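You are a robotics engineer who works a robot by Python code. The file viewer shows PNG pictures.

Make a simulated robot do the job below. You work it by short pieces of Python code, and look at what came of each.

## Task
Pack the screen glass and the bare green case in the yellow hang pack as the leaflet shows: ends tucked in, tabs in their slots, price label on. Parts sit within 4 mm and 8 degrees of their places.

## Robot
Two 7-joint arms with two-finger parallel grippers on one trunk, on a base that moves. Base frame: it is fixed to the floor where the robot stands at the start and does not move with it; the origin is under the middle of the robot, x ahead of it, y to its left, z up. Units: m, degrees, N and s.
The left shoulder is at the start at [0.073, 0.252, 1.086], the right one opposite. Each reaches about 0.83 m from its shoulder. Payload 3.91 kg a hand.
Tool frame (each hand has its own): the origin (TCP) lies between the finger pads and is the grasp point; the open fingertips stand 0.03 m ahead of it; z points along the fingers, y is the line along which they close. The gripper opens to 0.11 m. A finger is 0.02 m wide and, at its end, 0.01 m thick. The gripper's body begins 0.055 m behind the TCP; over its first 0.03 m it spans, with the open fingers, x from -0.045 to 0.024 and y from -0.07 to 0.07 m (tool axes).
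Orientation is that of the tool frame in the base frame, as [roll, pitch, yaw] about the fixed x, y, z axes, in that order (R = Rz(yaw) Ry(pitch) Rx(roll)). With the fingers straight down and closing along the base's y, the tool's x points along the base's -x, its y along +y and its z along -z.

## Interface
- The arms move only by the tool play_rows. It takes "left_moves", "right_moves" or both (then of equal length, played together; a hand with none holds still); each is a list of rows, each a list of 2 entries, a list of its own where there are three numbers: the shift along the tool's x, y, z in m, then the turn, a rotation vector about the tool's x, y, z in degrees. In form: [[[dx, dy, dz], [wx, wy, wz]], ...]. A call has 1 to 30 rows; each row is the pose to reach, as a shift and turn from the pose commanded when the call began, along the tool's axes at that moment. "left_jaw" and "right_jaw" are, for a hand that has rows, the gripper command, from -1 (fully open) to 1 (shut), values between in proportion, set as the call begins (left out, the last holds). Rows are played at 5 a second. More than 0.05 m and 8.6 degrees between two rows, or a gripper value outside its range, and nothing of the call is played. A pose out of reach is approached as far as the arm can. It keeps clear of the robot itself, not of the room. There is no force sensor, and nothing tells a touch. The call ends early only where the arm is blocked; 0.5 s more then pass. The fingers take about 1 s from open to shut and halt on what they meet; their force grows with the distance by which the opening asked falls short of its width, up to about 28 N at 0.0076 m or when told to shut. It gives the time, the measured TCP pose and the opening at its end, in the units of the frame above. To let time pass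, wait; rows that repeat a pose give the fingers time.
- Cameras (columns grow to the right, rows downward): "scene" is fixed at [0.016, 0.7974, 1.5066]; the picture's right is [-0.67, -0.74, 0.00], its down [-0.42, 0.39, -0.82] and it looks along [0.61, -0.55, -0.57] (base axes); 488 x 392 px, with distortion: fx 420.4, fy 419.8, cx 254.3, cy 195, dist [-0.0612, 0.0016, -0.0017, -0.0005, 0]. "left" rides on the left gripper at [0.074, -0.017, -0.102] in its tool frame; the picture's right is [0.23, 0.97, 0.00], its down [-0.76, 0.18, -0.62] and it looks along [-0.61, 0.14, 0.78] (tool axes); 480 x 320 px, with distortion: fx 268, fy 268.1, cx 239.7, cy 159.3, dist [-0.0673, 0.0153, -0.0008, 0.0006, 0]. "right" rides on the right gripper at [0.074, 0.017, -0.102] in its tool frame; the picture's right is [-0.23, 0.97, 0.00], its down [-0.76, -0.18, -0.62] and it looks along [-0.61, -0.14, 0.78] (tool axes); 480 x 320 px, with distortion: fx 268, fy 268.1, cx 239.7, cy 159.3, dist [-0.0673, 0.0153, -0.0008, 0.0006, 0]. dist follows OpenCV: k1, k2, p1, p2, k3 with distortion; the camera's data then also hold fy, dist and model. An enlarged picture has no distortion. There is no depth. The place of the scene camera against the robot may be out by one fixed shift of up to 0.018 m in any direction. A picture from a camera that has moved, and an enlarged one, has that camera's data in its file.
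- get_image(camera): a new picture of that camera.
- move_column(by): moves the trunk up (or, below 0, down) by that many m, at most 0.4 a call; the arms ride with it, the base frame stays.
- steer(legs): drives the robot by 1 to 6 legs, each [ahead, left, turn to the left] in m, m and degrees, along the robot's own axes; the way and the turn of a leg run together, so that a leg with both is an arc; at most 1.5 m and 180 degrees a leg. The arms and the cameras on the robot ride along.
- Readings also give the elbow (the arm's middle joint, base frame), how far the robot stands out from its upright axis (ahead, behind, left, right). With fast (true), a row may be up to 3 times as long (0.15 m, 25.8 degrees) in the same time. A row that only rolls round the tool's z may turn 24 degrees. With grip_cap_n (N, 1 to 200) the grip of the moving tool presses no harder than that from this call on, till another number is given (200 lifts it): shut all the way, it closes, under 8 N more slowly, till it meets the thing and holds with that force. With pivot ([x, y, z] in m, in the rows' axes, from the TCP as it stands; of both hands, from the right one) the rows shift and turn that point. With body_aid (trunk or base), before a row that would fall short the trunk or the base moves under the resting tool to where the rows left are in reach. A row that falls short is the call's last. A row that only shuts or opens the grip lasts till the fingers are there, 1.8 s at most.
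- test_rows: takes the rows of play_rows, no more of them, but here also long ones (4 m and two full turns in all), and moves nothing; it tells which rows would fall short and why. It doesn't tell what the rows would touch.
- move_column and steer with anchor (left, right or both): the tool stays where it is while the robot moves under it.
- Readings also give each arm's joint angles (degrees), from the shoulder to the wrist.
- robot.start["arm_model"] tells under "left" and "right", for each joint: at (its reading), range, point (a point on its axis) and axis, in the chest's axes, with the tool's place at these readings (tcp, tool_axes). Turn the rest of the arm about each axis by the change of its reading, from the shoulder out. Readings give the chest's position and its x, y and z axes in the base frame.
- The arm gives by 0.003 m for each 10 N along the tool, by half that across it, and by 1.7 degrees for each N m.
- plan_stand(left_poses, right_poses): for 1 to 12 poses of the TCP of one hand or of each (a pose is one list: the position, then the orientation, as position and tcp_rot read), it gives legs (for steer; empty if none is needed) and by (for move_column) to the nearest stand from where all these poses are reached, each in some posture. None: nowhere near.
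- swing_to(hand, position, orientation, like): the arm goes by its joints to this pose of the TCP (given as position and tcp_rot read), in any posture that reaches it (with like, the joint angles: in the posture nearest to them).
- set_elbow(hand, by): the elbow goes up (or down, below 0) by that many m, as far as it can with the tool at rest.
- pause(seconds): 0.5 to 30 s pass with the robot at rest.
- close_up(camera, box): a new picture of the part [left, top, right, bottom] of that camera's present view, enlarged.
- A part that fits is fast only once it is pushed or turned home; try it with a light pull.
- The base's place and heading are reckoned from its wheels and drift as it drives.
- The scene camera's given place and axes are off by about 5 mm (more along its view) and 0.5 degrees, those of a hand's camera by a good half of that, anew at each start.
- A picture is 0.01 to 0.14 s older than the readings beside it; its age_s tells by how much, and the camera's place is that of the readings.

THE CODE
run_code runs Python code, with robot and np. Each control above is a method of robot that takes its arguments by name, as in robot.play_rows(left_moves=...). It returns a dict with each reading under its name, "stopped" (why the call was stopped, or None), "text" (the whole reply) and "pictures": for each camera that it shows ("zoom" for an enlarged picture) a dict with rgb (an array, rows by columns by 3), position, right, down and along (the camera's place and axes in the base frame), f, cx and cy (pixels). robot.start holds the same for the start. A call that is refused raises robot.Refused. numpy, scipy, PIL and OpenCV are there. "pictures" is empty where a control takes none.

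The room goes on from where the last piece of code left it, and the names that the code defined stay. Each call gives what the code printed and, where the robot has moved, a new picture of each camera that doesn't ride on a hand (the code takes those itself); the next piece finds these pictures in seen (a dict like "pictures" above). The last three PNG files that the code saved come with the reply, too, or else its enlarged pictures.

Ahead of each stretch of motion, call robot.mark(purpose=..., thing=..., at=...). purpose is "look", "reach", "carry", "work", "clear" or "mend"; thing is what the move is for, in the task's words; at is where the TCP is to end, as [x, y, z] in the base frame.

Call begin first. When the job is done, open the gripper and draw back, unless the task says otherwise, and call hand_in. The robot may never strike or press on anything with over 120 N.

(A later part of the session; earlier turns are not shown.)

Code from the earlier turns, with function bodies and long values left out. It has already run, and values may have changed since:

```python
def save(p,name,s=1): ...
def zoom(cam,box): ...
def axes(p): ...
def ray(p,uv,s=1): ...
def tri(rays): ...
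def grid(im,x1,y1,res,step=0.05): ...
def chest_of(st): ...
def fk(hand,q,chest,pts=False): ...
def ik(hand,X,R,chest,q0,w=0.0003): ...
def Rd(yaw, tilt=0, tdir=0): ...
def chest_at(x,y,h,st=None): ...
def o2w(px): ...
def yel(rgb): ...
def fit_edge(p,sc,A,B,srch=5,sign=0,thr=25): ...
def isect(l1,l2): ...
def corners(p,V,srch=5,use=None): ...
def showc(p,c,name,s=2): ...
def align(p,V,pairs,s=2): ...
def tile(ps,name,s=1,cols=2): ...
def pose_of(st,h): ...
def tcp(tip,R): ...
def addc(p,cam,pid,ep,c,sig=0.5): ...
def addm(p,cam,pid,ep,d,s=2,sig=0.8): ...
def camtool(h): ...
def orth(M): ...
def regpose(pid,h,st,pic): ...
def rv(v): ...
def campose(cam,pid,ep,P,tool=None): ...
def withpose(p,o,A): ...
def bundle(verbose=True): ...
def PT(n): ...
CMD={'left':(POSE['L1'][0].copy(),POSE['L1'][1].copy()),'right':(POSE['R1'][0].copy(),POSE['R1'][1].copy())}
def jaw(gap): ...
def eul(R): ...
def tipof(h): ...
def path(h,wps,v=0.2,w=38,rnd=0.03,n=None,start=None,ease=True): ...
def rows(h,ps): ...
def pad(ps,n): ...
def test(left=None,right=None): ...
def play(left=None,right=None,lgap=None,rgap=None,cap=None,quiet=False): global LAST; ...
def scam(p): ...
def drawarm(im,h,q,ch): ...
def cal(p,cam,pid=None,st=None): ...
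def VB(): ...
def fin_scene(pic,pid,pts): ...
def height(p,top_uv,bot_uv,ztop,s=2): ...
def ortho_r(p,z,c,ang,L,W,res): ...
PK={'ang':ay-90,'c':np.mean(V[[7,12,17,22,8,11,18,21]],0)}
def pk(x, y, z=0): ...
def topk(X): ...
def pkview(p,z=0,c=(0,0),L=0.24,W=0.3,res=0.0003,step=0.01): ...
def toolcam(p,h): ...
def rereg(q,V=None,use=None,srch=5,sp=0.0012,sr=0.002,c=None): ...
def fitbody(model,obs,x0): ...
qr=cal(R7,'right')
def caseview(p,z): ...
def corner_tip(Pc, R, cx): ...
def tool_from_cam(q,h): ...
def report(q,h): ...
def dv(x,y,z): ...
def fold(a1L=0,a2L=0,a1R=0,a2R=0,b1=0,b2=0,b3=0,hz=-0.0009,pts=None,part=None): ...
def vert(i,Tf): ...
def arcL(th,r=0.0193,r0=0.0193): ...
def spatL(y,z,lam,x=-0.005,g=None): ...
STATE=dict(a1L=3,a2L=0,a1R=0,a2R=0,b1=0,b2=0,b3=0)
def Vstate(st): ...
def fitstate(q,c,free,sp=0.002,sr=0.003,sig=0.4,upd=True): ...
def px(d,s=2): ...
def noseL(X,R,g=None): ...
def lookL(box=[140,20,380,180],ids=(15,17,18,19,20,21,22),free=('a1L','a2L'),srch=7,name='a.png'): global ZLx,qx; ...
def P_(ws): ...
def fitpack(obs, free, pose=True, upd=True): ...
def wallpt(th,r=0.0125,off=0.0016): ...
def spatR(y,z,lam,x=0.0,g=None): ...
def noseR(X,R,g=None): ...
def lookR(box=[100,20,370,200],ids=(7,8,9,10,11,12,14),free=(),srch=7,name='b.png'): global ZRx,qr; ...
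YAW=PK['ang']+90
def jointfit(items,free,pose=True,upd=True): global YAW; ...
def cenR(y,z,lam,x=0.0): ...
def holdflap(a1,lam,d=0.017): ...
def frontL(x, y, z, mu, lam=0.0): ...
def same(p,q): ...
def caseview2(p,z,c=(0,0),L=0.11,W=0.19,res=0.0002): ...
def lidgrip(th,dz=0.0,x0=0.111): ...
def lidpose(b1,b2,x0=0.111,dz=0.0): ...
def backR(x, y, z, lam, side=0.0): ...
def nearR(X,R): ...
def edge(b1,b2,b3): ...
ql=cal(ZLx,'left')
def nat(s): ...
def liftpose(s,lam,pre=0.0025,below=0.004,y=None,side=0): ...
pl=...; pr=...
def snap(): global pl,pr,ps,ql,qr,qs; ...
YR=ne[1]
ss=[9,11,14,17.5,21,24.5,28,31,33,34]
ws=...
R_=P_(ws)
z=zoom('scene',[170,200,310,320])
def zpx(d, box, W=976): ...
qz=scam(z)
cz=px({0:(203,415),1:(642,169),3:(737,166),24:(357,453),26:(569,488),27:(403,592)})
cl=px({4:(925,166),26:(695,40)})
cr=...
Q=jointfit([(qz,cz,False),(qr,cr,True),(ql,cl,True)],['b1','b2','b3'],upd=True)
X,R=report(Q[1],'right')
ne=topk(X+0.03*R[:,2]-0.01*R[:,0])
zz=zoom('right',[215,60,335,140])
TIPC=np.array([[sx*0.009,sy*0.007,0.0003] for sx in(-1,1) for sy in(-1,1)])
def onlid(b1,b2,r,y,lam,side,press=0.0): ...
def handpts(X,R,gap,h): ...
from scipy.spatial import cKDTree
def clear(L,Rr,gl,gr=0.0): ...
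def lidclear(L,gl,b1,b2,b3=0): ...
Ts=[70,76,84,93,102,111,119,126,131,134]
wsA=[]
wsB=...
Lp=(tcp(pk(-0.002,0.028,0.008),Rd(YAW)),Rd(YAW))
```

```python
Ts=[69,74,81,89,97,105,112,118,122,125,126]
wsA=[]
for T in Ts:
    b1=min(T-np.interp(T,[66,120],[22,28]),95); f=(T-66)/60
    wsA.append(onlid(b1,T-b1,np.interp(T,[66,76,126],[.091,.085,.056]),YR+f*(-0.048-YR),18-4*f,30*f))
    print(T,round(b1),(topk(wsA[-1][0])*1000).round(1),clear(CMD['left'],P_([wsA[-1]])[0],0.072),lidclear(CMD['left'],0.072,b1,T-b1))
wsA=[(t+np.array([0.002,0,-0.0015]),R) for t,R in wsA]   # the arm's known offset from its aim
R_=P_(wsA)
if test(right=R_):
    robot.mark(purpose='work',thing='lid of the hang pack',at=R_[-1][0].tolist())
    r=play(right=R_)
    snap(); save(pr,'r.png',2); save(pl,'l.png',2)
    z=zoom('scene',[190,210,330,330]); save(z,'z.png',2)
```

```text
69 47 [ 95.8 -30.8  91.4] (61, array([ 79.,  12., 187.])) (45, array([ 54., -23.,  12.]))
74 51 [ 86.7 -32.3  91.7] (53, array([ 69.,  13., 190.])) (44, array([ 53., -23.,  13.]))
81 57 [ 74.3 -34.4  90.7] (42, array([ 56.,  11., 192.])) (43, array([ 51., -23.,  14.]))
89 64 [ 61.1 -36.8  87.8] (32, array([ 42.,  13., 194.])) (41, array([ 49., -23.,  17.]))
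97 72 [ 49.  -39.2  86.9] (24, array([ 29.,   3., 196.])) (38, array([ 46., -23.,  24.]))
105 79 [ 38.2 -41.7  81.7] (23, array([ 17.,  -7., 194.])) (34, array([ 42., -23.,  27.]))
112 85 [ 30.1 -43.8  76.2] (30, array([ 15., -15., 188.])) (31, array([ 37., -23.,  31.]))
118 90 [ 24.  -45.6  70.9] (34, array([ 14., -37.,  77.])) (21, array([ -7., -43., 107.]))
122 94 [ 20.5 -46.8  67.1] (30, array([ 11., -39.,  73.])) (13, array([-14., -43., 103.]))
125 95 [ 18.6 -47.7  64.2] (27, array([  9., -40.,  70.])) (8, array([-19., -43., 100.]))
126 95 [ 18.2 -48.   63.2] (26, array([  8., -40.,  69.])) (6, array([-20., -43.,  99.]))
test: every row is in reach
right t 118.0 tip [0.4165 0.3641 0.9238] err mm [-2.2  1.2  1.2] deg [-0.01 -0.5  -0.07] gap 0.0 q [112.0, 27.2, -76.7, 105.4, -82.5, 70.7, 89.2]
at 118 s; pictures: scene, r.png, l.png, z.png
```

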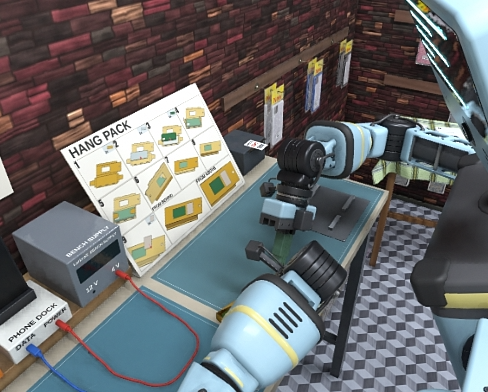

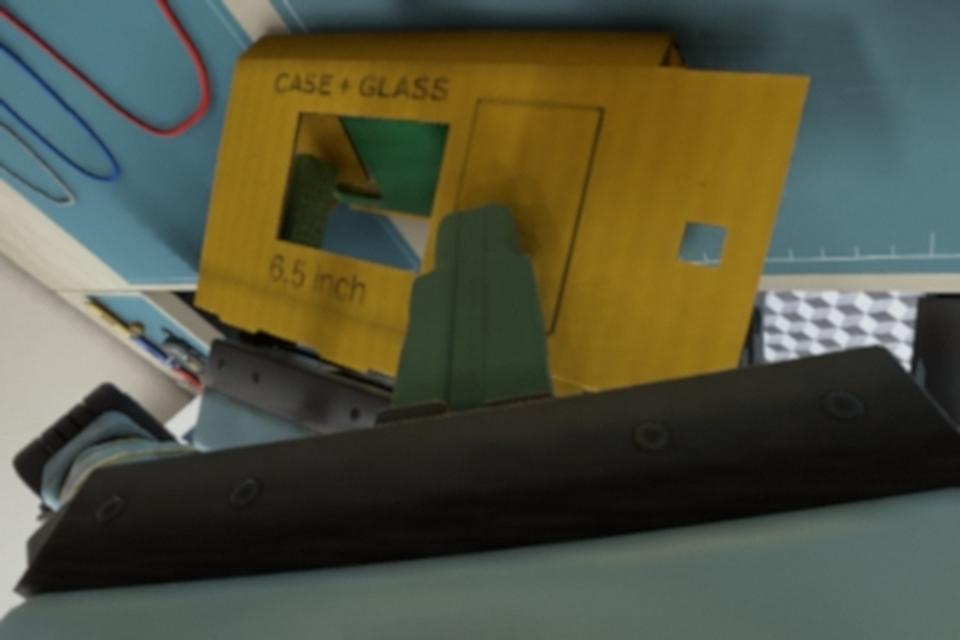

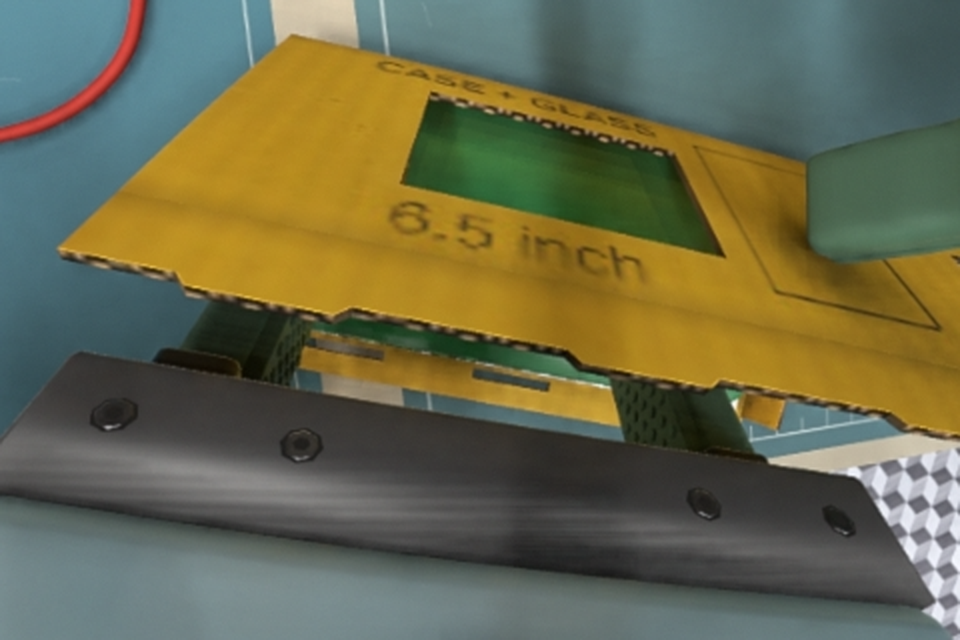

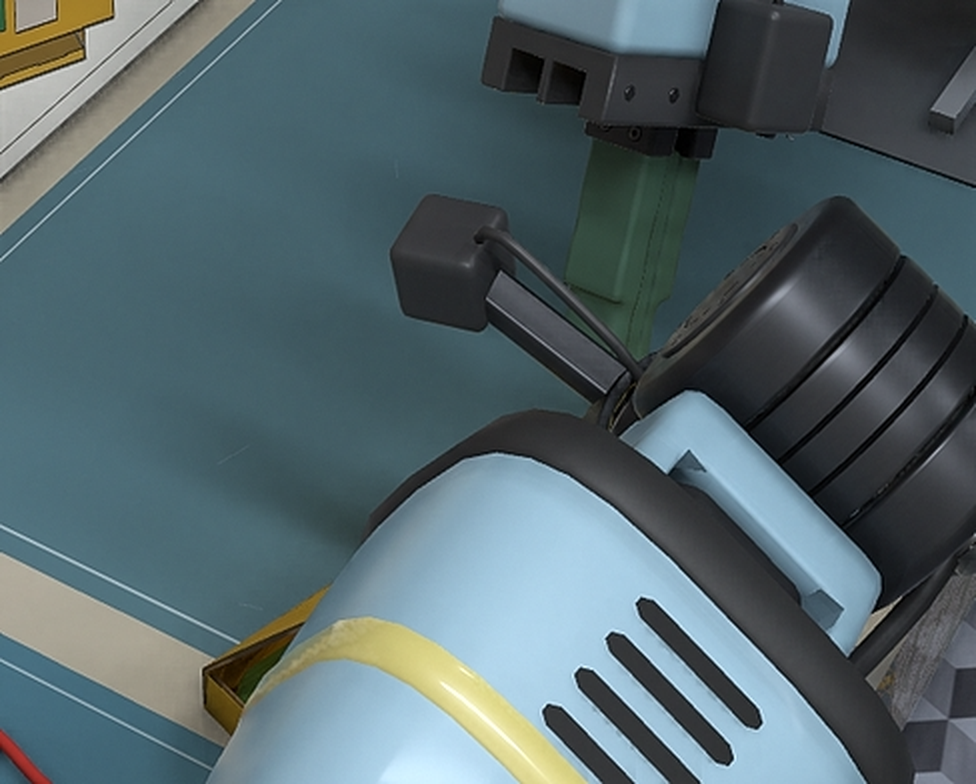

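```python
STATE.update(b1=92,b2=35,b3=0)
O=-0.0018
cr=px({('lid',.1268,.0422,O):(278,239),('lid',.0788,.0422,O):(300,112),('lid',.0788,-.024,O):(450,124),('lid',.06,-.119,O):(811,76),('flap',.1612,.0832,O):(194,305),
       ('lid',.0979,-.099,O):(687,222),('lid',.0979,-.1089,O):(726,226),('lid',.1079,-.1089,O):(719,266),('lid',.1079,-.099,O):(679,261)})
cl=px({('lid',.1268,.0422,O):(400,182),('lid',.0788,.0422,O):(432,92),('lid',.0788,-.024,O):(675,150),('lid',.1268,-.024,O):(725,257),('flap',.1612,.0832,O):(57,250),('lid',.06,.0832,O):(293,35)})
qs_=jointfit([(qr,cr,True),(ql,cl,True)],['b1','b2','b3'],pose=False,upd=True)
report(qs_[0],'right'); report(qs_[1],'left')
def onpanel(q,uv,part,zz=O):
    Rl,t=fold(**STATE)[part]; d=ray(q,np.array(uv)); d=np.ravel(d[-1] if isinstance(d,tuple) else d)
    o=Rl.T@(topk(q['position'])-t); dd=Rl.T@(topk(q['position']+d)-topk(q['position'])); return o+dd*(zz-o[2])/dd[2]
for q,pts in ((qs_[0],[(478,99),(603,108),(551,333)]),(qs_[1],[(695,147),(777,292),(939,328)])):
    for u in pts: print(u,(onpanel(q,(np.array(u)+.5)/2-.5,'lid')*1000).round(1))
for u in [(176,272),(184,286),(333,319),(350,308),(568,349),(584,367),(706,389),(722,381),(894,413),(910,429)]: print('tab',u,(onpanel(qs_[1],(np.array(u)+.5)/2-.5,'flap')*1000).round(1))
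for u in [(473,367),(551,379),(549,390),(471,378),(384,348),(382,359)]: print('slot',(onpanel(qs_[1],(np.array(u)+.5)/2-.5,'base',0)*1000).round(1))
zz=zoom('right',[290,0,410,80]); save(zz,'zz.png',2)
zl=zoom('left',[130,140,430,230]); save(zl,'zl.png',2)
```

```text
pack shift mm [0. 0.] deg 0.0 {'b1': 92.0, 'b2': 35.4, 'b3': 3.5} maxres px 1.6
right tip in pack mm [ 17.4 -47.1  63.4] minus cmd [-2.8  0.9  1.7] rot [-0.1  -0.51 -0.25]
left tip in pack mm [-2.3 21.8 19. ] minus cmd [-1.7 -0.7  4. ] rot [ 0.47 -0.03 -0.31]
(478, 99) [ 71.  -31.4  -1.8]
(603, 108) [ 71.2 -70.6  -1.8]
(551, 333) [134.2 -70.7  -1.8]
(695, 147) [ 71.1 -32.2  -1.8]
(777, 292) [135.3 -31.6  -1.8]
(939, 328) [134.7 -70.   -1.8]
tab (176, 272) [161.   67.3  -1.8]
tab (184, 286) [163.2  65.3  -1.8]
tab (333, 319) [163.9  45.2  -1.8]
tab (350, 308) [161.3  43.5  -1.8]
tab (568, 349) [161.   12.2  -1.8]
tab (584, 367) [163.8  10.   -1.8]
tab (706, 389) [163.6  -9.   -1.8]
tab (722, 381) [161.4 -12.2  -1.8]
tab (894, 413) [161.2 -43.5  -1.8]
tab (910, 429) [163.9 -45.   -1.8]
slot [-41.   13.4   0. ]
slot [-40.1 -12.8   0. ]
slot [-43.9 -13.    0. ]
slot [-44.7  13.4   0. ]
slot [-40.3  42.7   0. ]
slot [-43.9  42.7   0. ]
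at 118 s; pictures: zz.png, zl.png
```

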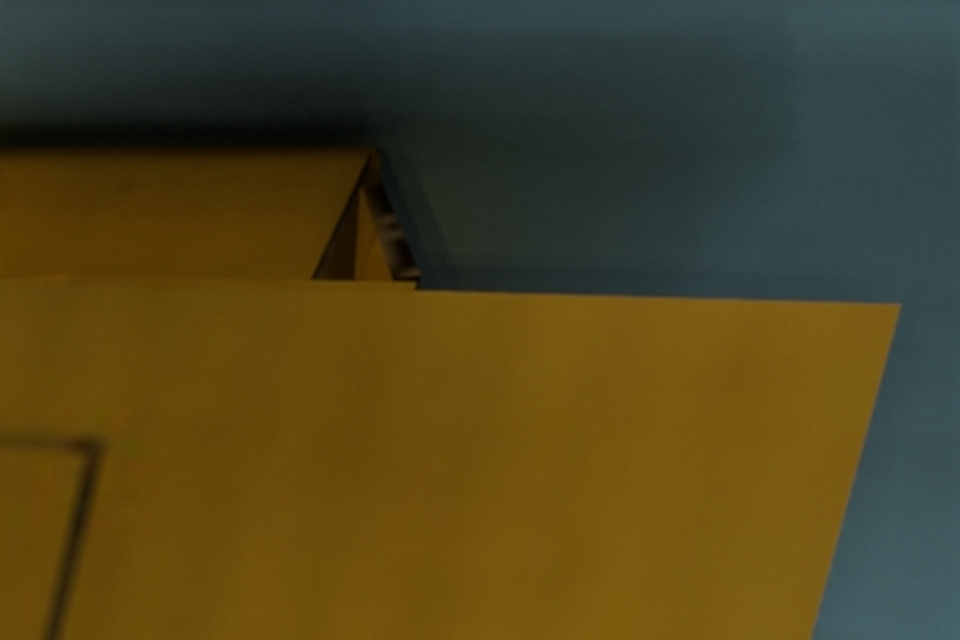

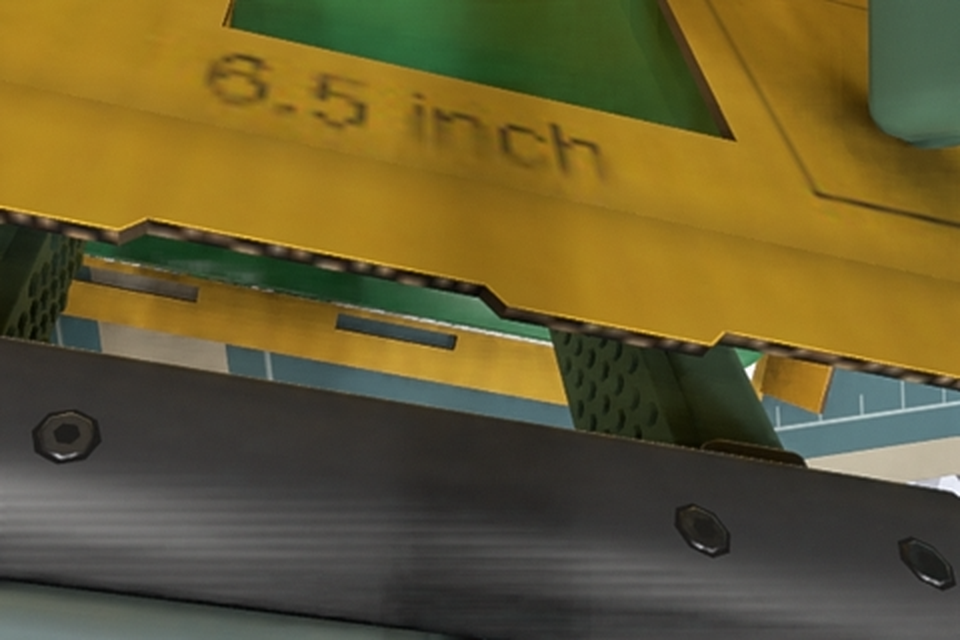

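```python
Xc,Rc=CMD['left']; heel=topk(Xc+0.03*Rc[:,2]-0.0095*Rc[:,0]); print('heel cmd',heel*1000)
yl=heel[1]
LB=[(-0.0002,0.004,33),(-0.001,0.0075,33),(-0.005,0.009,33),(-0.012,0.009,33),(-0.020,0.0085,33),(-0.028,0.008,32.5),(-0.037,0.008,30.5),(-0.047,0.010,28),(-0.056,0.015,25.5),(-0.061,0.023,24),(-0.063,0.031,23)]
wl=[frontL(heel[0]+dx,yl,heel[2]+dz,mu,-1.3) for dx,dz,mu in LB]
for w in wl:
    L=P_([w])[0]; L=(L[0]+np.array([-0.0015,0,0.0005]),L[1])
    Tm=None
    for T in range(124,181):
        if lidclear(L,0.072,92,T-92)[0]<3: break
        Tm=T
    print((topk(w[0]-0.0095*w[1][:,0])*1000).round(1),Tm)
test(left=P_(wl))
Xc,Rc=CMD['right']; print(topk(tipof('right'))*1000, topk(onlid(92,35.4,0.056,-0.048,14,30)[0])*1000)
```

```text
heel cmd [-8.6604 22.5645  9.8   ]
[-8.9 22.6 13.8] 133
[-9.7 22.6 17.3] 132
[-13.7  22.6  18.8] 133
[-20.7  22.6  18.8] 137
[-28.7  22.6  18.3] 141
[-36.7  22.6  17.8] 145
[-45.7  22.6  17.8] 149
[-55.7  22.6  19.8] 153
[-64.7  22.6  24.8] 156
[-69.7  22.6  32.8] 159
[-71.7  22.6  40.8] 157
test: every row is in reach
[ 20.1781 -47.9292  61.7377] [ 17.9313 -48.      62.4903]
at 118 s; pictures: scene
```

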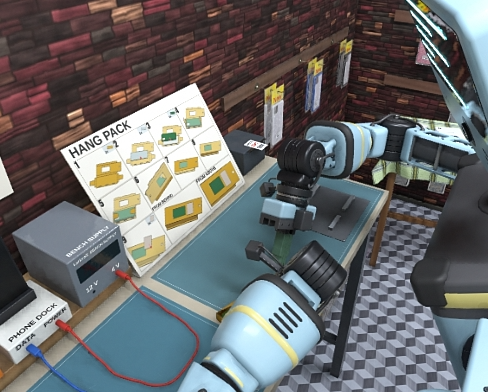

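```python
OFFR=np.array([0.002,-0.0008,-0.0012])
Tsch=[128,130,133,137,141,145,148.5,151,152,152.5,152.5]
wr=[]
for T in Tsch:
    f=(T-127.4)/(180-127.4); t,R=onlid(92,T-92,0.056-0.005*f,-0.048,14-12*f,30+4*f); wr.append((t+OFFR,R))
L_,R_=P_(wl),P_(wr)
print([clear(a,b,0.072)[0] for a,b in zip(L_,R_)])
if test(left=L_,right=R_):
    robot.mark(purpose='work',thing='lid of the hang pack, over the tuck flaps',at=R_[-1][0].tolist())
    r=play(left=L_,right=R_)
    snap(); save(pr,'r.png',2); save(pl,'l.png',2)
    z=zoom('scene',[190,230,330,350]); save(z,'z.png',2)
```

```text
[25, 22, 22, 24, 27, 32, 37, 42, 44, 45, 44]
test: every row is in reach
left t 120.7 tip [0.337  0.4375 0.9059] err mm [-0.9  1.3  0.5] deg [ 0.18  0.09 -0.25] gap 0.0718 q [112.4, 39.6, -78.0, 140.9, -111.6, 97.1, 79.8]
right t 120.7 tip [0.4041 0.3635 0.9046] err mm [-0.4  0.9  0.9] deg [-0.08  0.08  0.14] gap 0.0 q [110.7, 28.9, -79.1, 112.7, -92.0, 66.3, 96.7]
at 121 s; pictures: scene, r.png, l.png, z.png
```

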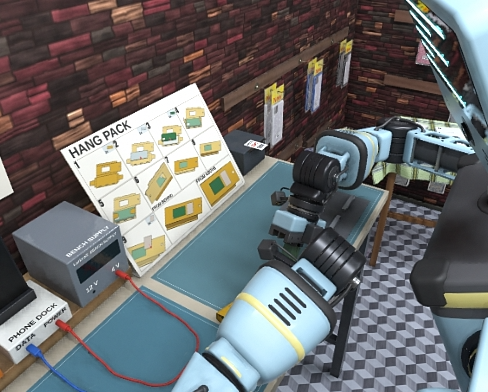

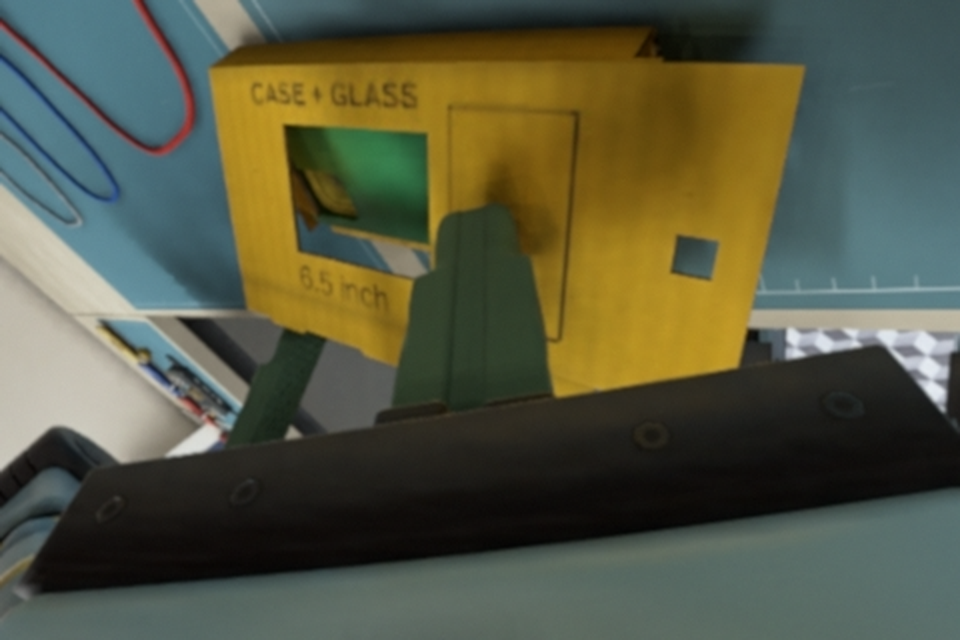

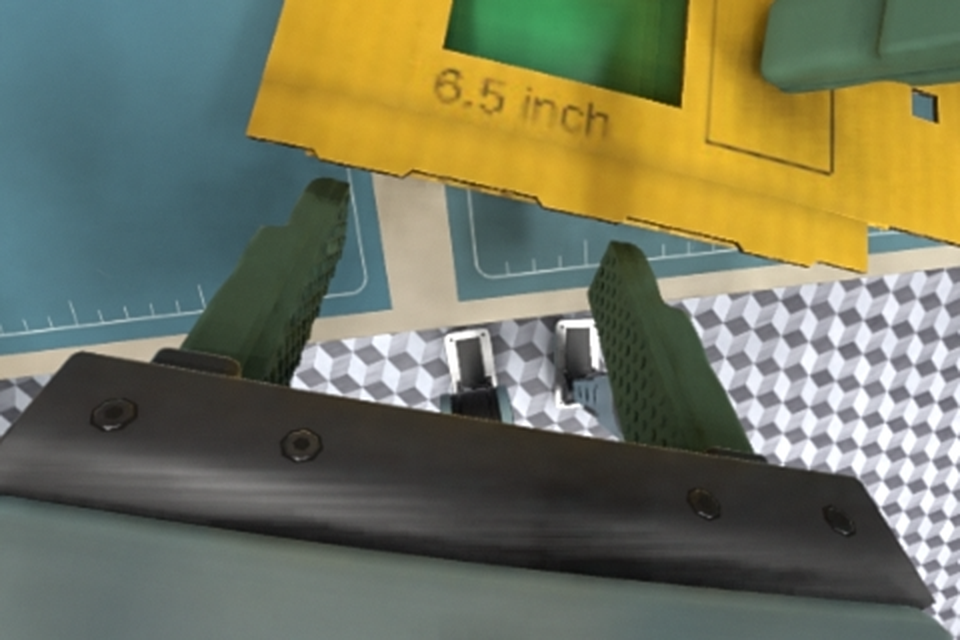

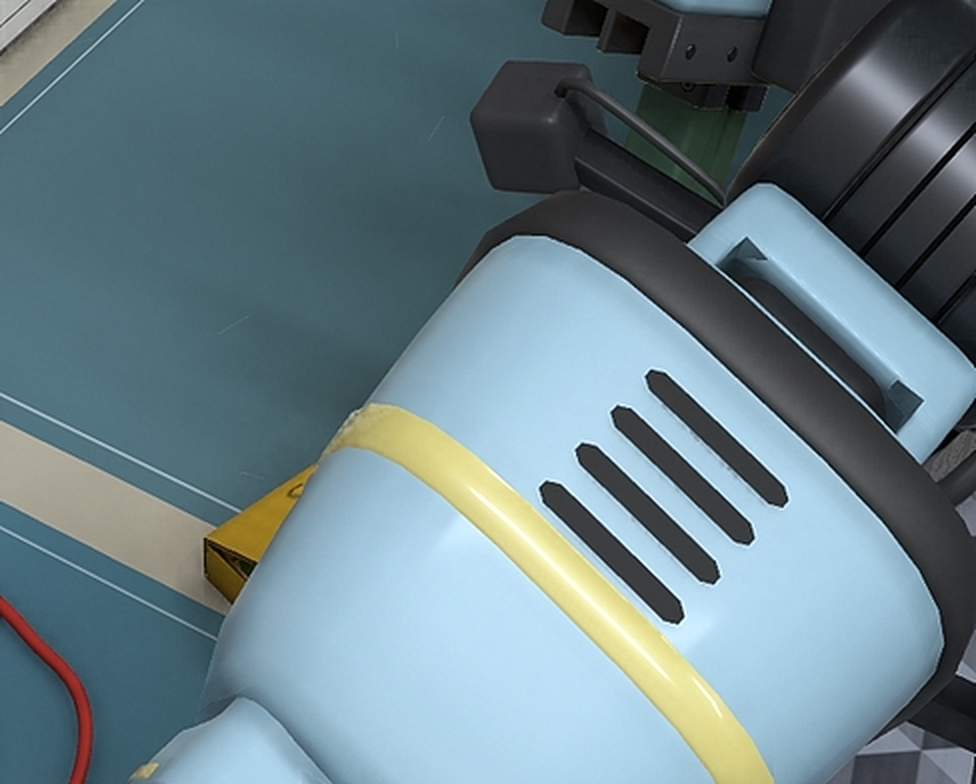

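```python
STATE.update(b1=92,b2=60,b3=0)
cr=px({('lid',.1268,.0422,O):(297,251),('lid',.0788,.0422,O):(284,124),('lid',.0788,-.024,O):(428,133),('lid',.06,-.119,O):(805,66),('flap',.1612,.0832,O):(247,311),('lid',.06,.0832,O):(209,68),
       ('lid',.0979,-.099,O):(676,235),('lid',.0979,-.1089,O):(719,240),('lid',.1079,-.1089,O):(713,280),('lid',.1079,-.099,O):(671,273),
       ('lid',.0711,-.0317,O):(449,106),('lid',.0711,-.0704,O):(578,113),('lid',.1347,-.0704,O):(560,341),('back',.043,-.0832,O):(655,27),('back',.043,.0832,O):(238,46)})
cl=px({('lid',.1268,.0422,O):(443,48),('lid',.1268,-.024,O):(682,107),('flap',.1612,.0832,O):(246,134),('flap',.1612,-.0832,O):(867,272),('lid',.1347,-.0704,O):(832,173),('lid',.1347,-.0317,O):(707,141),('lid',.1079,-.1089,O):(939,124),('lid',.1079,-.099,O):(912,118)})
qs_=jointfit([(qr,cr,True),(ql,cl,True)],['b1','b2','b3'],pose=True,upd=True)
report(qs_[0],'right'); report(qs_[1],'left'); print(PK)
zz=zoom('right',[130,50,230,150]); save(zz,'zz.png',2)
z2=zoom('scene',[210,295,250,330]); save(z2,'z2.png',2)
am=robot.start['arm_model']['left']; print(am['range'])
```

```text
pack shift mm [-0.7  0.9] deg 0.08 {'b1': 91.3, 'b2': 62.0, 'b3': 2.3} maxres px 1.0
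right tip in pack mm [  5.4 -48.   44.1] minus cmd [-1.5  1.7  1.3] rot [-0.21  0.1   0.15]
left tip in pack mm [-64.3  22.8  44.7] minus cmd [-2.1  1.2  0.2] rot [ 0.24  0.16 -0.34]
{'ang': np.float64(-1.9466058542321996), 'c': array([0.3993, 0.4124, 0.8609])}
[[-66.0, 170.0], [-23.0, 147.0], [-147.0, 147.0], [2.0, 144.0], [-164.0, 164.0], [-115.0, 115.0], [-172.0, 172.0]]
at 121 s; pictures: zz.png, z2.png
```

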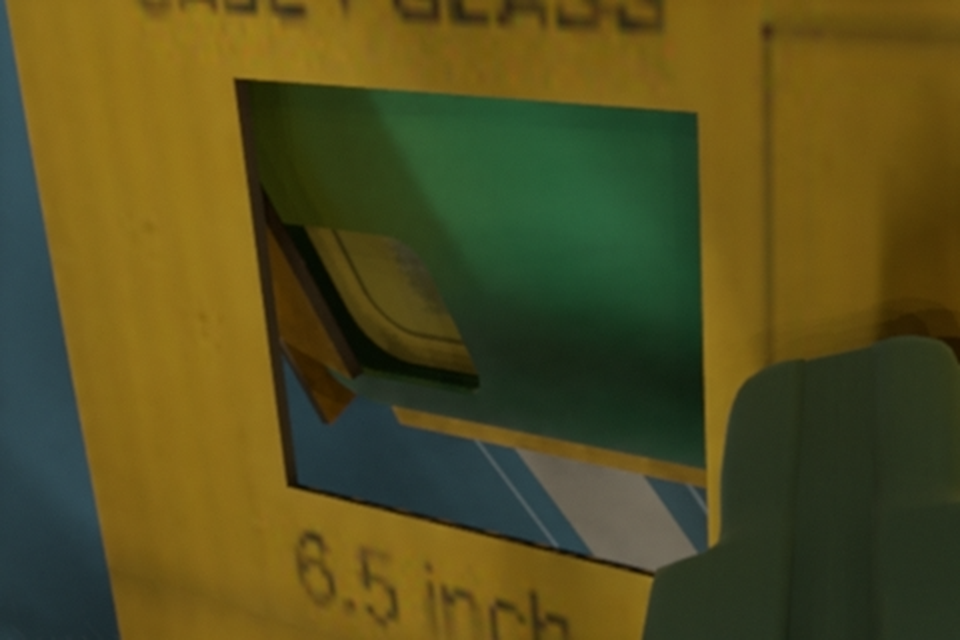

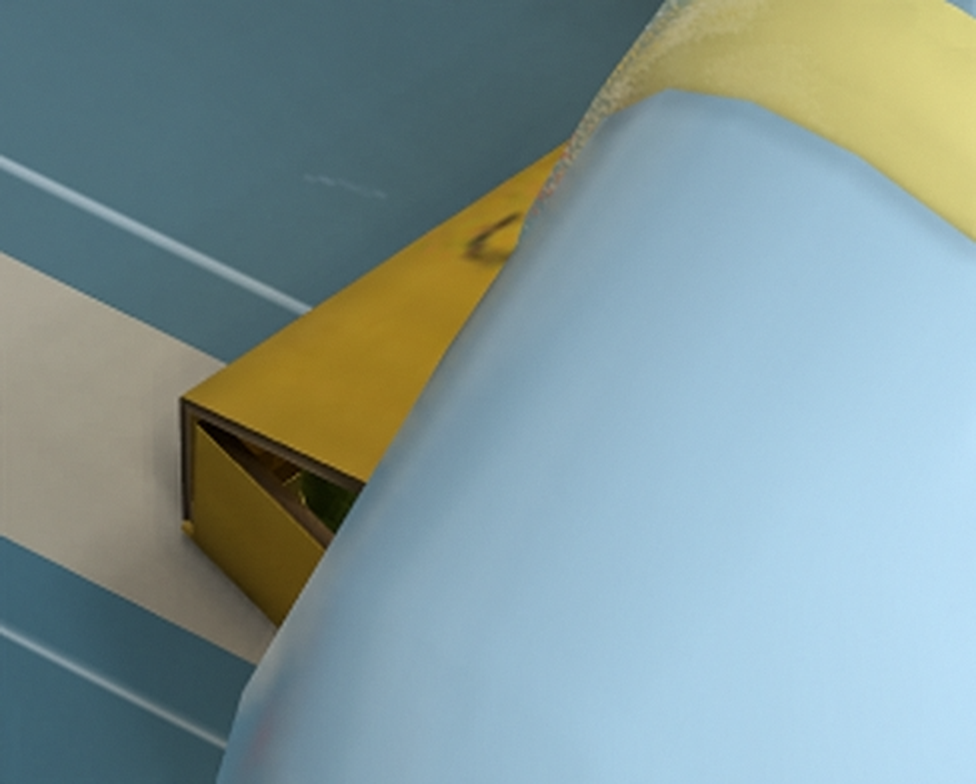

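```python
def RL(yawadd,mu): return Rd(YAW-90+yawadd,mu,YAW+90)
YC=0.036
wl=[(pk(-0.067,0.026,0.078),RL(2,18)),(pk(-0.052,0.050,0.088),RL(48,8)),(pk(-0.012,YC+0.004,0.058),RL(86,1)),(pk(-0.003,YC,0.030),RL(90,0))]
L_=path('left',wl,v=0.16,w=42,rnd=0.025); n=len(L_); print(n)
Tsch=np.interp(np.arange(n),[0,3,5,8,11,13],[152.5,152.5,156,169,179,181.5])
wr=[]
for T in Tsch:
    f=min(1,(T-127.4)/(180-127.4)); t,R=onlid(92,T-92,0.056-0.005*f,-0.048,14-12*f,30+4*f); wr.append((t+OFFR,R))
R_=P_(wr)
for i,(a,b,T) in enumerate(zip(L_,R_,Tsch)): print(i,round(T),(topk(a[0]+.03*a[1][:,2])*1000).round(),clear(a,b,0.1)[0],lidclear(a,0.1,92,T-92)[0])
print((topk(R_[0][0])-topk(CMD['right'][0]))*1000, topk(wr[-1][0])*1000)
test(left=L_,right=R_)
```

```text
16
0 152 [-63.  22.  49.] 41 7
1 152 [-65.  24.  61.] 38 4
2 152 [-66.  27.  74.] 39 14
3 152 [-64.  31.  80.] 29 19
4 154 [-61.  35.  82.] 22 22
5 156 [-59.  39.  83.] 22 29
6 160 [-56.  43.  85.] 21 38
7 165 [-53.  47.  87.] 27 46
8 169 [-48.  49.  85.] 24 50
9 172 [-40.  47.  79.] 25 49
10 176 [-31.  45.  72.] 27 48
11 179 [-23.  43.  66.] 32 47
12 180 [-15.  40.  58.] 33 42
13 182 [-8. 38. 46.] 30 31
14 182 [-4. 37. 34.] 28 19
15 182 [-3. 36. 30.] 26 15
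[-0.6568  0.864   0.    ] [-15.54   -48.7316  18.3779]
test: every row is in reach
at 121 s; pictures: scene
```

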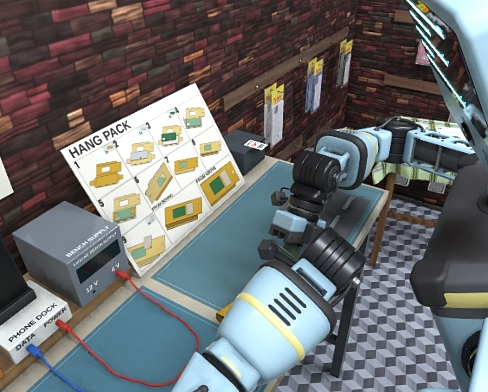

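```python
def onlid2(b1,b2,r,y,lam,side,press=0.0):
    _,R=backR(0,0,0,lam,side)
    Rl,t=fold(b1=b1,b2=b2)['lid']; nb=dv(*(Rl@np.array([0,0,1.]))); p=pk(*(Rl@np.array([0.0595+r,y,-0.0018+press])+t))
    cs_=TIPC@R.T; c=cs_[:2][np.argmax(cs_[:2]@nb)].copy(); over=(cs_@nb).max()-c@nb
    ey=dv(0,1,0); c-=ey*(c@ey)
    return (p-c-over*nb,R)
Tsch=np.interp(np.arange(n),[0,3,5,8,11,13,14],[152.5,152.5,156,168,177.5,181,181.8])
wr=[]
for i,T in enumerate(Tsch):
    f=min(1,(T-127.4)/(180-127.4)); t,R=onlid2(92,T-92,0.056-0.005*f,-0.048,14-12*f-3*max(0,f-0.6)/0.4,30+4*f); wr.append((t+OFFR*[0.5,1,1]+dv(0.0007,-0.0009,0)*max(0,1-i/8),R))
R_=P_(wr)
print([clear(a,b,0.1)[0] for a,b in zip(L_,R_)]); print([(topk(w[0])*1000).round(1).tolist() for w in wr])
if test(left=L_,right=R_):
    robot.mark(purpose='work',thing='lid of the hang pack',at=R_[-1][0].tolist())
    r=play(left=L_,right=R_,lgap=0.102)
    snap(); save(pr,'r.png',2); save(pl,'l.png',2)
    z=zoom('scene',[200,260,320,360]); save(z,'z.png',2)
```

```text
[41, 38, 39, 29, 22, 22, 21, 25, 23, 24, 26, 29, 31, 31, 28, 26]
[[6.0, -49.7, 42.8], [5.9, -49.6, 42.8], [5.8, -49.4, 42.8], [5.7, -49.3, 42.8], [5.0, -49.2, 41.3], [4.4, -49.1, 39.9], [3.2, -49.0, 36.5], [2.3, -48.9, 33.1], [1.6, -48.8, 29.7], [1.4, -48.8, 27.0], [1.3, -48.8, 24.4], [1.3, -48.8, 21.7], [1.4, -48.8, 20.2], [1.4, -48.8, 18.7], [1.4, -48.8, 18.3], [1.4, -48.8, 18.3]]
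test: every row is in reach
left t 124.2 tip [0.3975 0.451  0.8892] err mm [ 0.1  2.4 -1.7] deg [0.11 0.2  0.05] gap 0.1018 q [114.5, 32.3, -79.9, 110.3, -92.1, 98.3, 150.6]
right t 124.2 tip [0.3978 0.3652 0.8823] err mm [-1.4  1.5  3. ] deg [ 0.18 -0.48  0.21] gap 0.0 q [109.5, 29.7, -83.5, 120.7, -109.6, 63.5, 109.3]
at 124 s; pictures: scene, r.png, l.png, z.png
```

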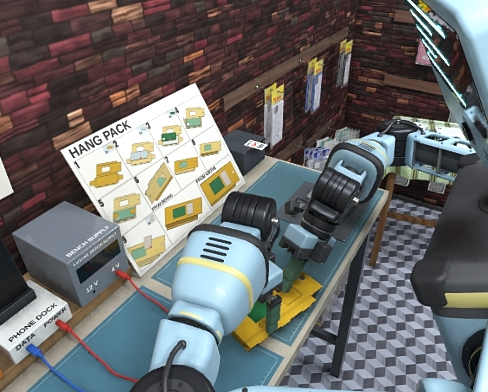

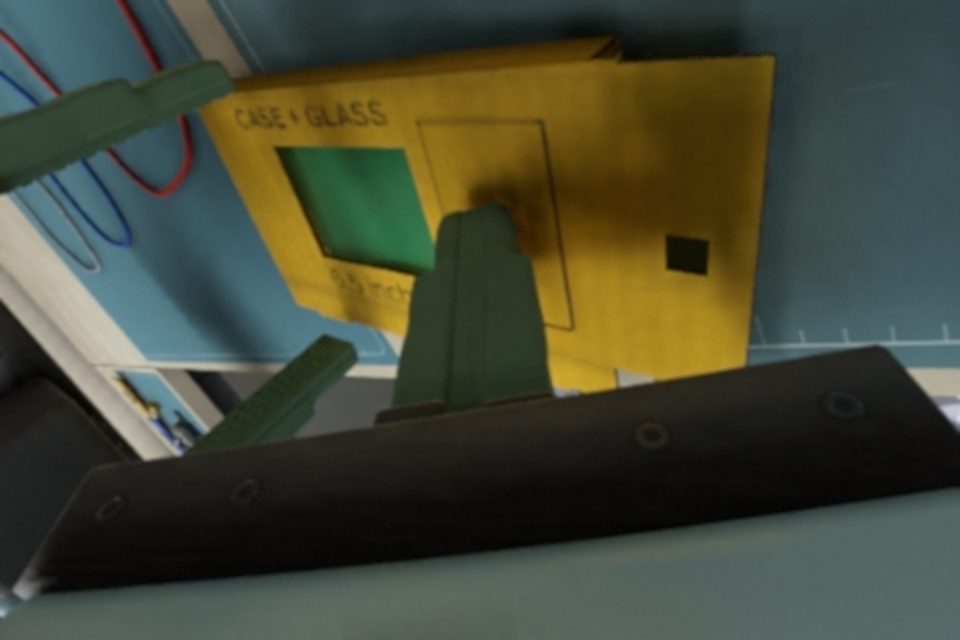

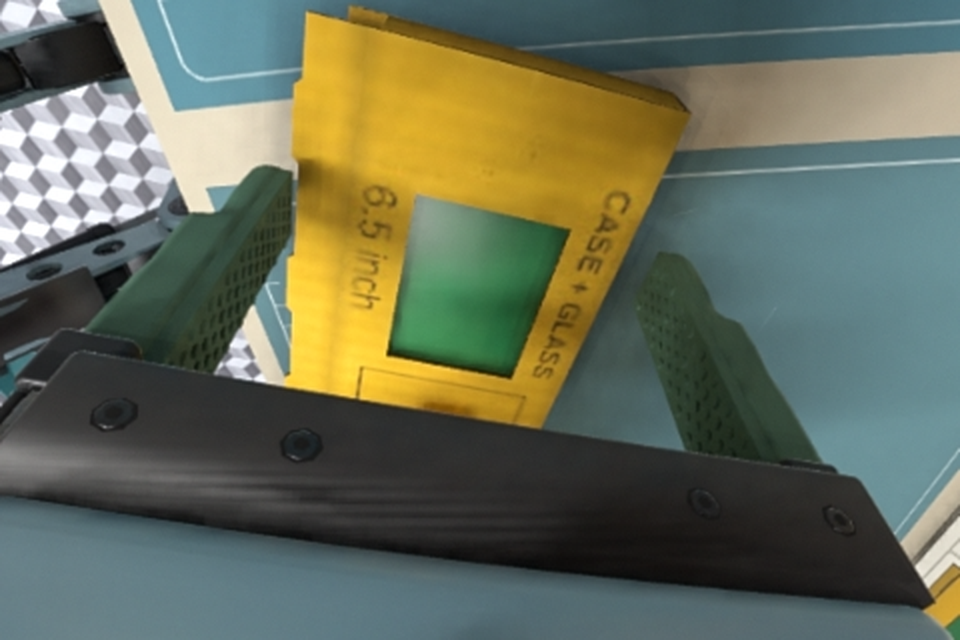

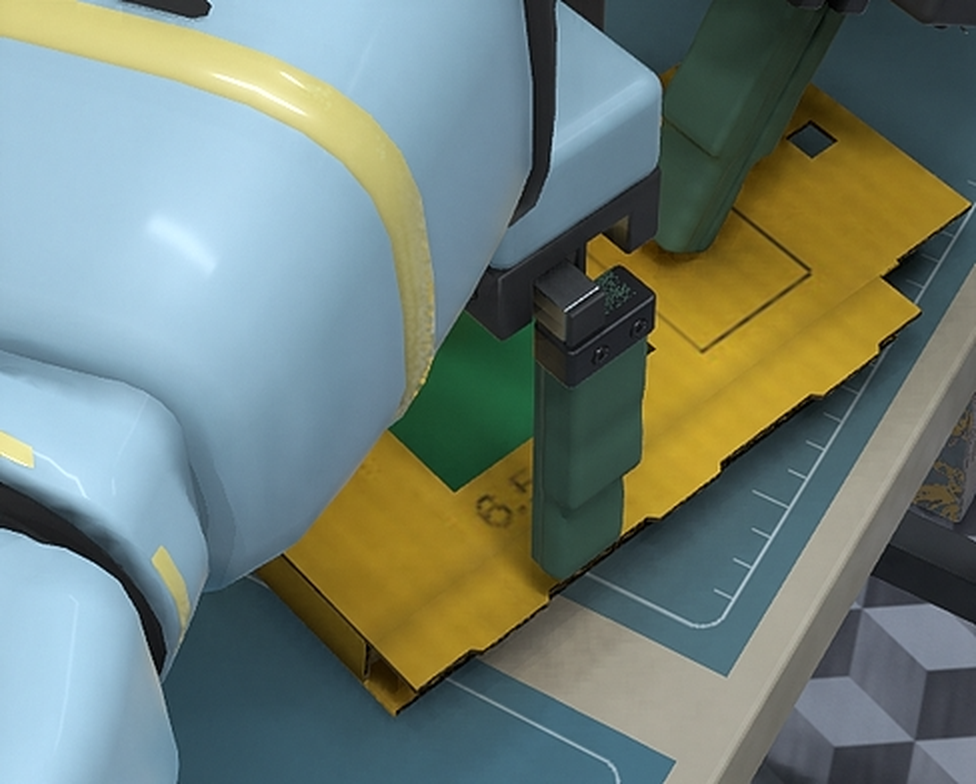

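```python
STATE.update(b1=91,b2=88,b3=0)
qz=scam(z)
cz=px({('flap',.1612,.0832,O):(414,688),('flap',.1612,-.0832,O):(920,311),('lid',.1458,-.119,O):(970,204),('lid',.1268,.0422,O):(454,492),('lid',.1347,-.0317,O):(703,351),('lid',.1347,-.0704,O):(811,271),('base',-.0519,.0838,0):(396,712),
       ('lid',.0979,-.1089,O):(811,121),('lid',.1079,-.1089,O):(837,141),('lid',.1079,-.099,O):(810,159),('lid',.0979,-.099,O):(785,139)})
cr=px({('lid',.1268,.0422,O):(324,256),('lid',.0788,.0422,O):(275,146),('lid',.0788,-.024,O):(405,149),('lid',.06,-.119,O):(775,56),('flap',.1612,.0832,O):(298,305),
       ('lid',.0979,-.099,O):(666,235),('lid',.0979,-.1089,O):(709,239),('lid',.1079,-.1089,O):(708,275),('lid',.1079,-.099,O):(667,270),
       ('lid',.0711,-.0317,O):(418,122),('lid',.0711,-.0704,O):(542,121),('lid',.1347,-.0704,O):(573,329),('back',.043,-.0832,O):(614,36)})
cl=px({('lid',.1268,.0422,O):(416,195),('lid',.1268,-.024,O):(387,355),('lid',.0788,.0422,O):(571,229),('lid',.0788,-.024,O):(512,379),('flap',.1612,.0832,O):(306,11),('lid',.06,.0832,O):(691,114),('lid',.1347,-.0317,O):(361,368),('lid',.0711,-.0317,O):(525,397),('base',-.0519,.0838,0):(349,6)})
qs_=jointfit([(qz,cz,False),(qr,cr,True),(ql,cl,True)],['b1','b2','b3'],pose=True,upd=True)
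XR,RRm=report(qs_[1],'right'); XL,RLm=report(qs_[2],'left'); print(PK)
def ppt(part,x,y,zz=O):
    Rl,t=fold(**STATE)[part]; return Rl@np.array([x,y,zz])+t
print('C2',ppt('lid',.0595,0,-.0009)*1000,'C3',ppt('lid',.1458,0,-.0009)*1000,'edge',ppt('flap',.1612,0)*1000)
z2=zoom('scene',[225,315,275,355]); save(z2,'z2.png',2)
zl=zoom('left',[140,0,360,100]); save(zl,'zl.png',2)
```

```text
pack shift mm [0.7 0.3] deg -0.35 {'b1': 91.0, 'b2': 89.4, 'b3': -0.0} maxres px 2.1
right tip in pack mm [ -0.4 -48.7  22. ] minus cmd [-1.4  0.4  3.7] rot [ 0.16 -0.5   0.2 ]
left tip in pack mm [-5.  38.1 28.9] minus cmd [-1.   2.4 -1.1] rot [0.04 0.19 0.04]
{'ang': np.float64(-2.2946787281990413), 'c': array([0.4001, 0.4127, 0.8609])}
C2 [42.7078  0.     15.5974] C3 [-43.5903   0.      15.034 ] edge [-58.9957   0.      15.838 ]
at 124 s; pictures: z2.png, zl.png
```

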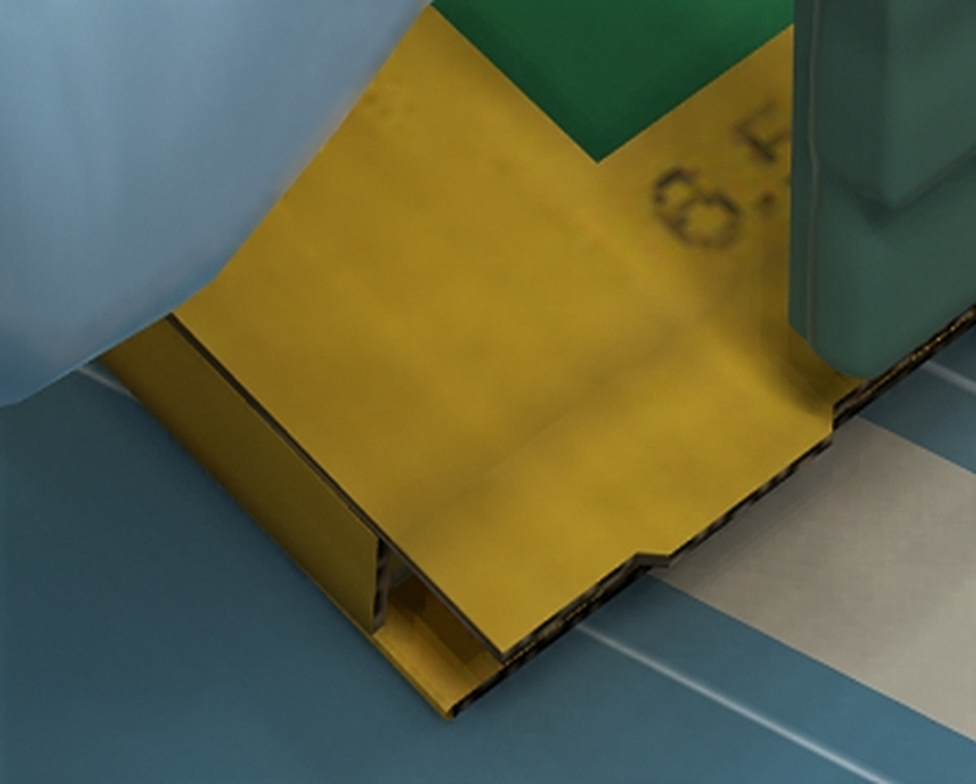

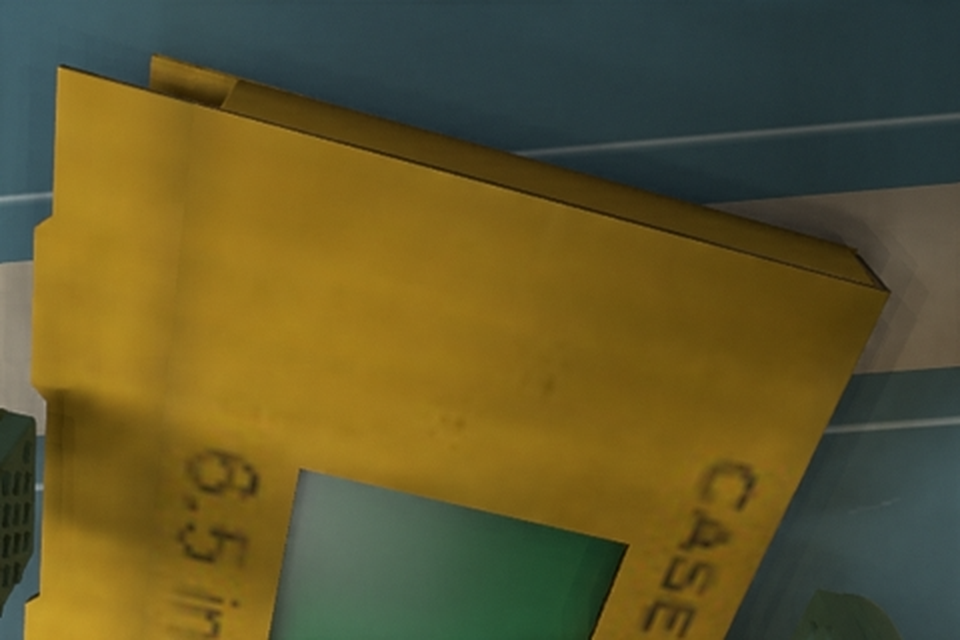

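```python
offL=(XL+0.03*RLm[:,2])-tipof('left'); print(offL*1000)
Rg=Rd(YAW)
oxy=offL*[1,1,0]
wl=[(pk(-0.0036,0.038,0.025)-oxy,Rg),(pk(-0.003,0.038,0.019)-oxy,Rg),(pk(-0.003,0.038,0.0135)-oxy,Rg),(pk(-0.003,0.038,0.009)-oxy,Rg),(pk(-0.003,0.038,0.006)-oxy,Rg),(pk(-0.003,0.038,0.005)-oxy,Rg)]
L_=P_(wl)
robot.mark(purpose='work',thing='front flap of the hang pack',at=L_[-1][0].tolist())
r=play(left=L_)
print('right err',(pose_of(r,'right')[0]-CMD['right'][0])*1000)
snap(); save(pl,'l.png',2)
z=zoom('scene',[200,260,320,360]); save(z,'z.png',2)
z2=zoom('scene',[225,315,275,355]); save(z2,'z2.png',2)
```

```text
[-0.9863  2.4335 -1.1373]
left t 125.8 tip [0.3996 0.4494 0.8709] err mm [0.5 1.1 5. ] deg [ 0.04  1.   -0.31] gap 0.1019 q [112.7, 31.7, -81.1, 109.2, -93.7, 97.3, 149.2]
right err [-1.4049  1.436   2.9264]
at 126 s; pictures: scene, l.png, z.png, z2.png
```

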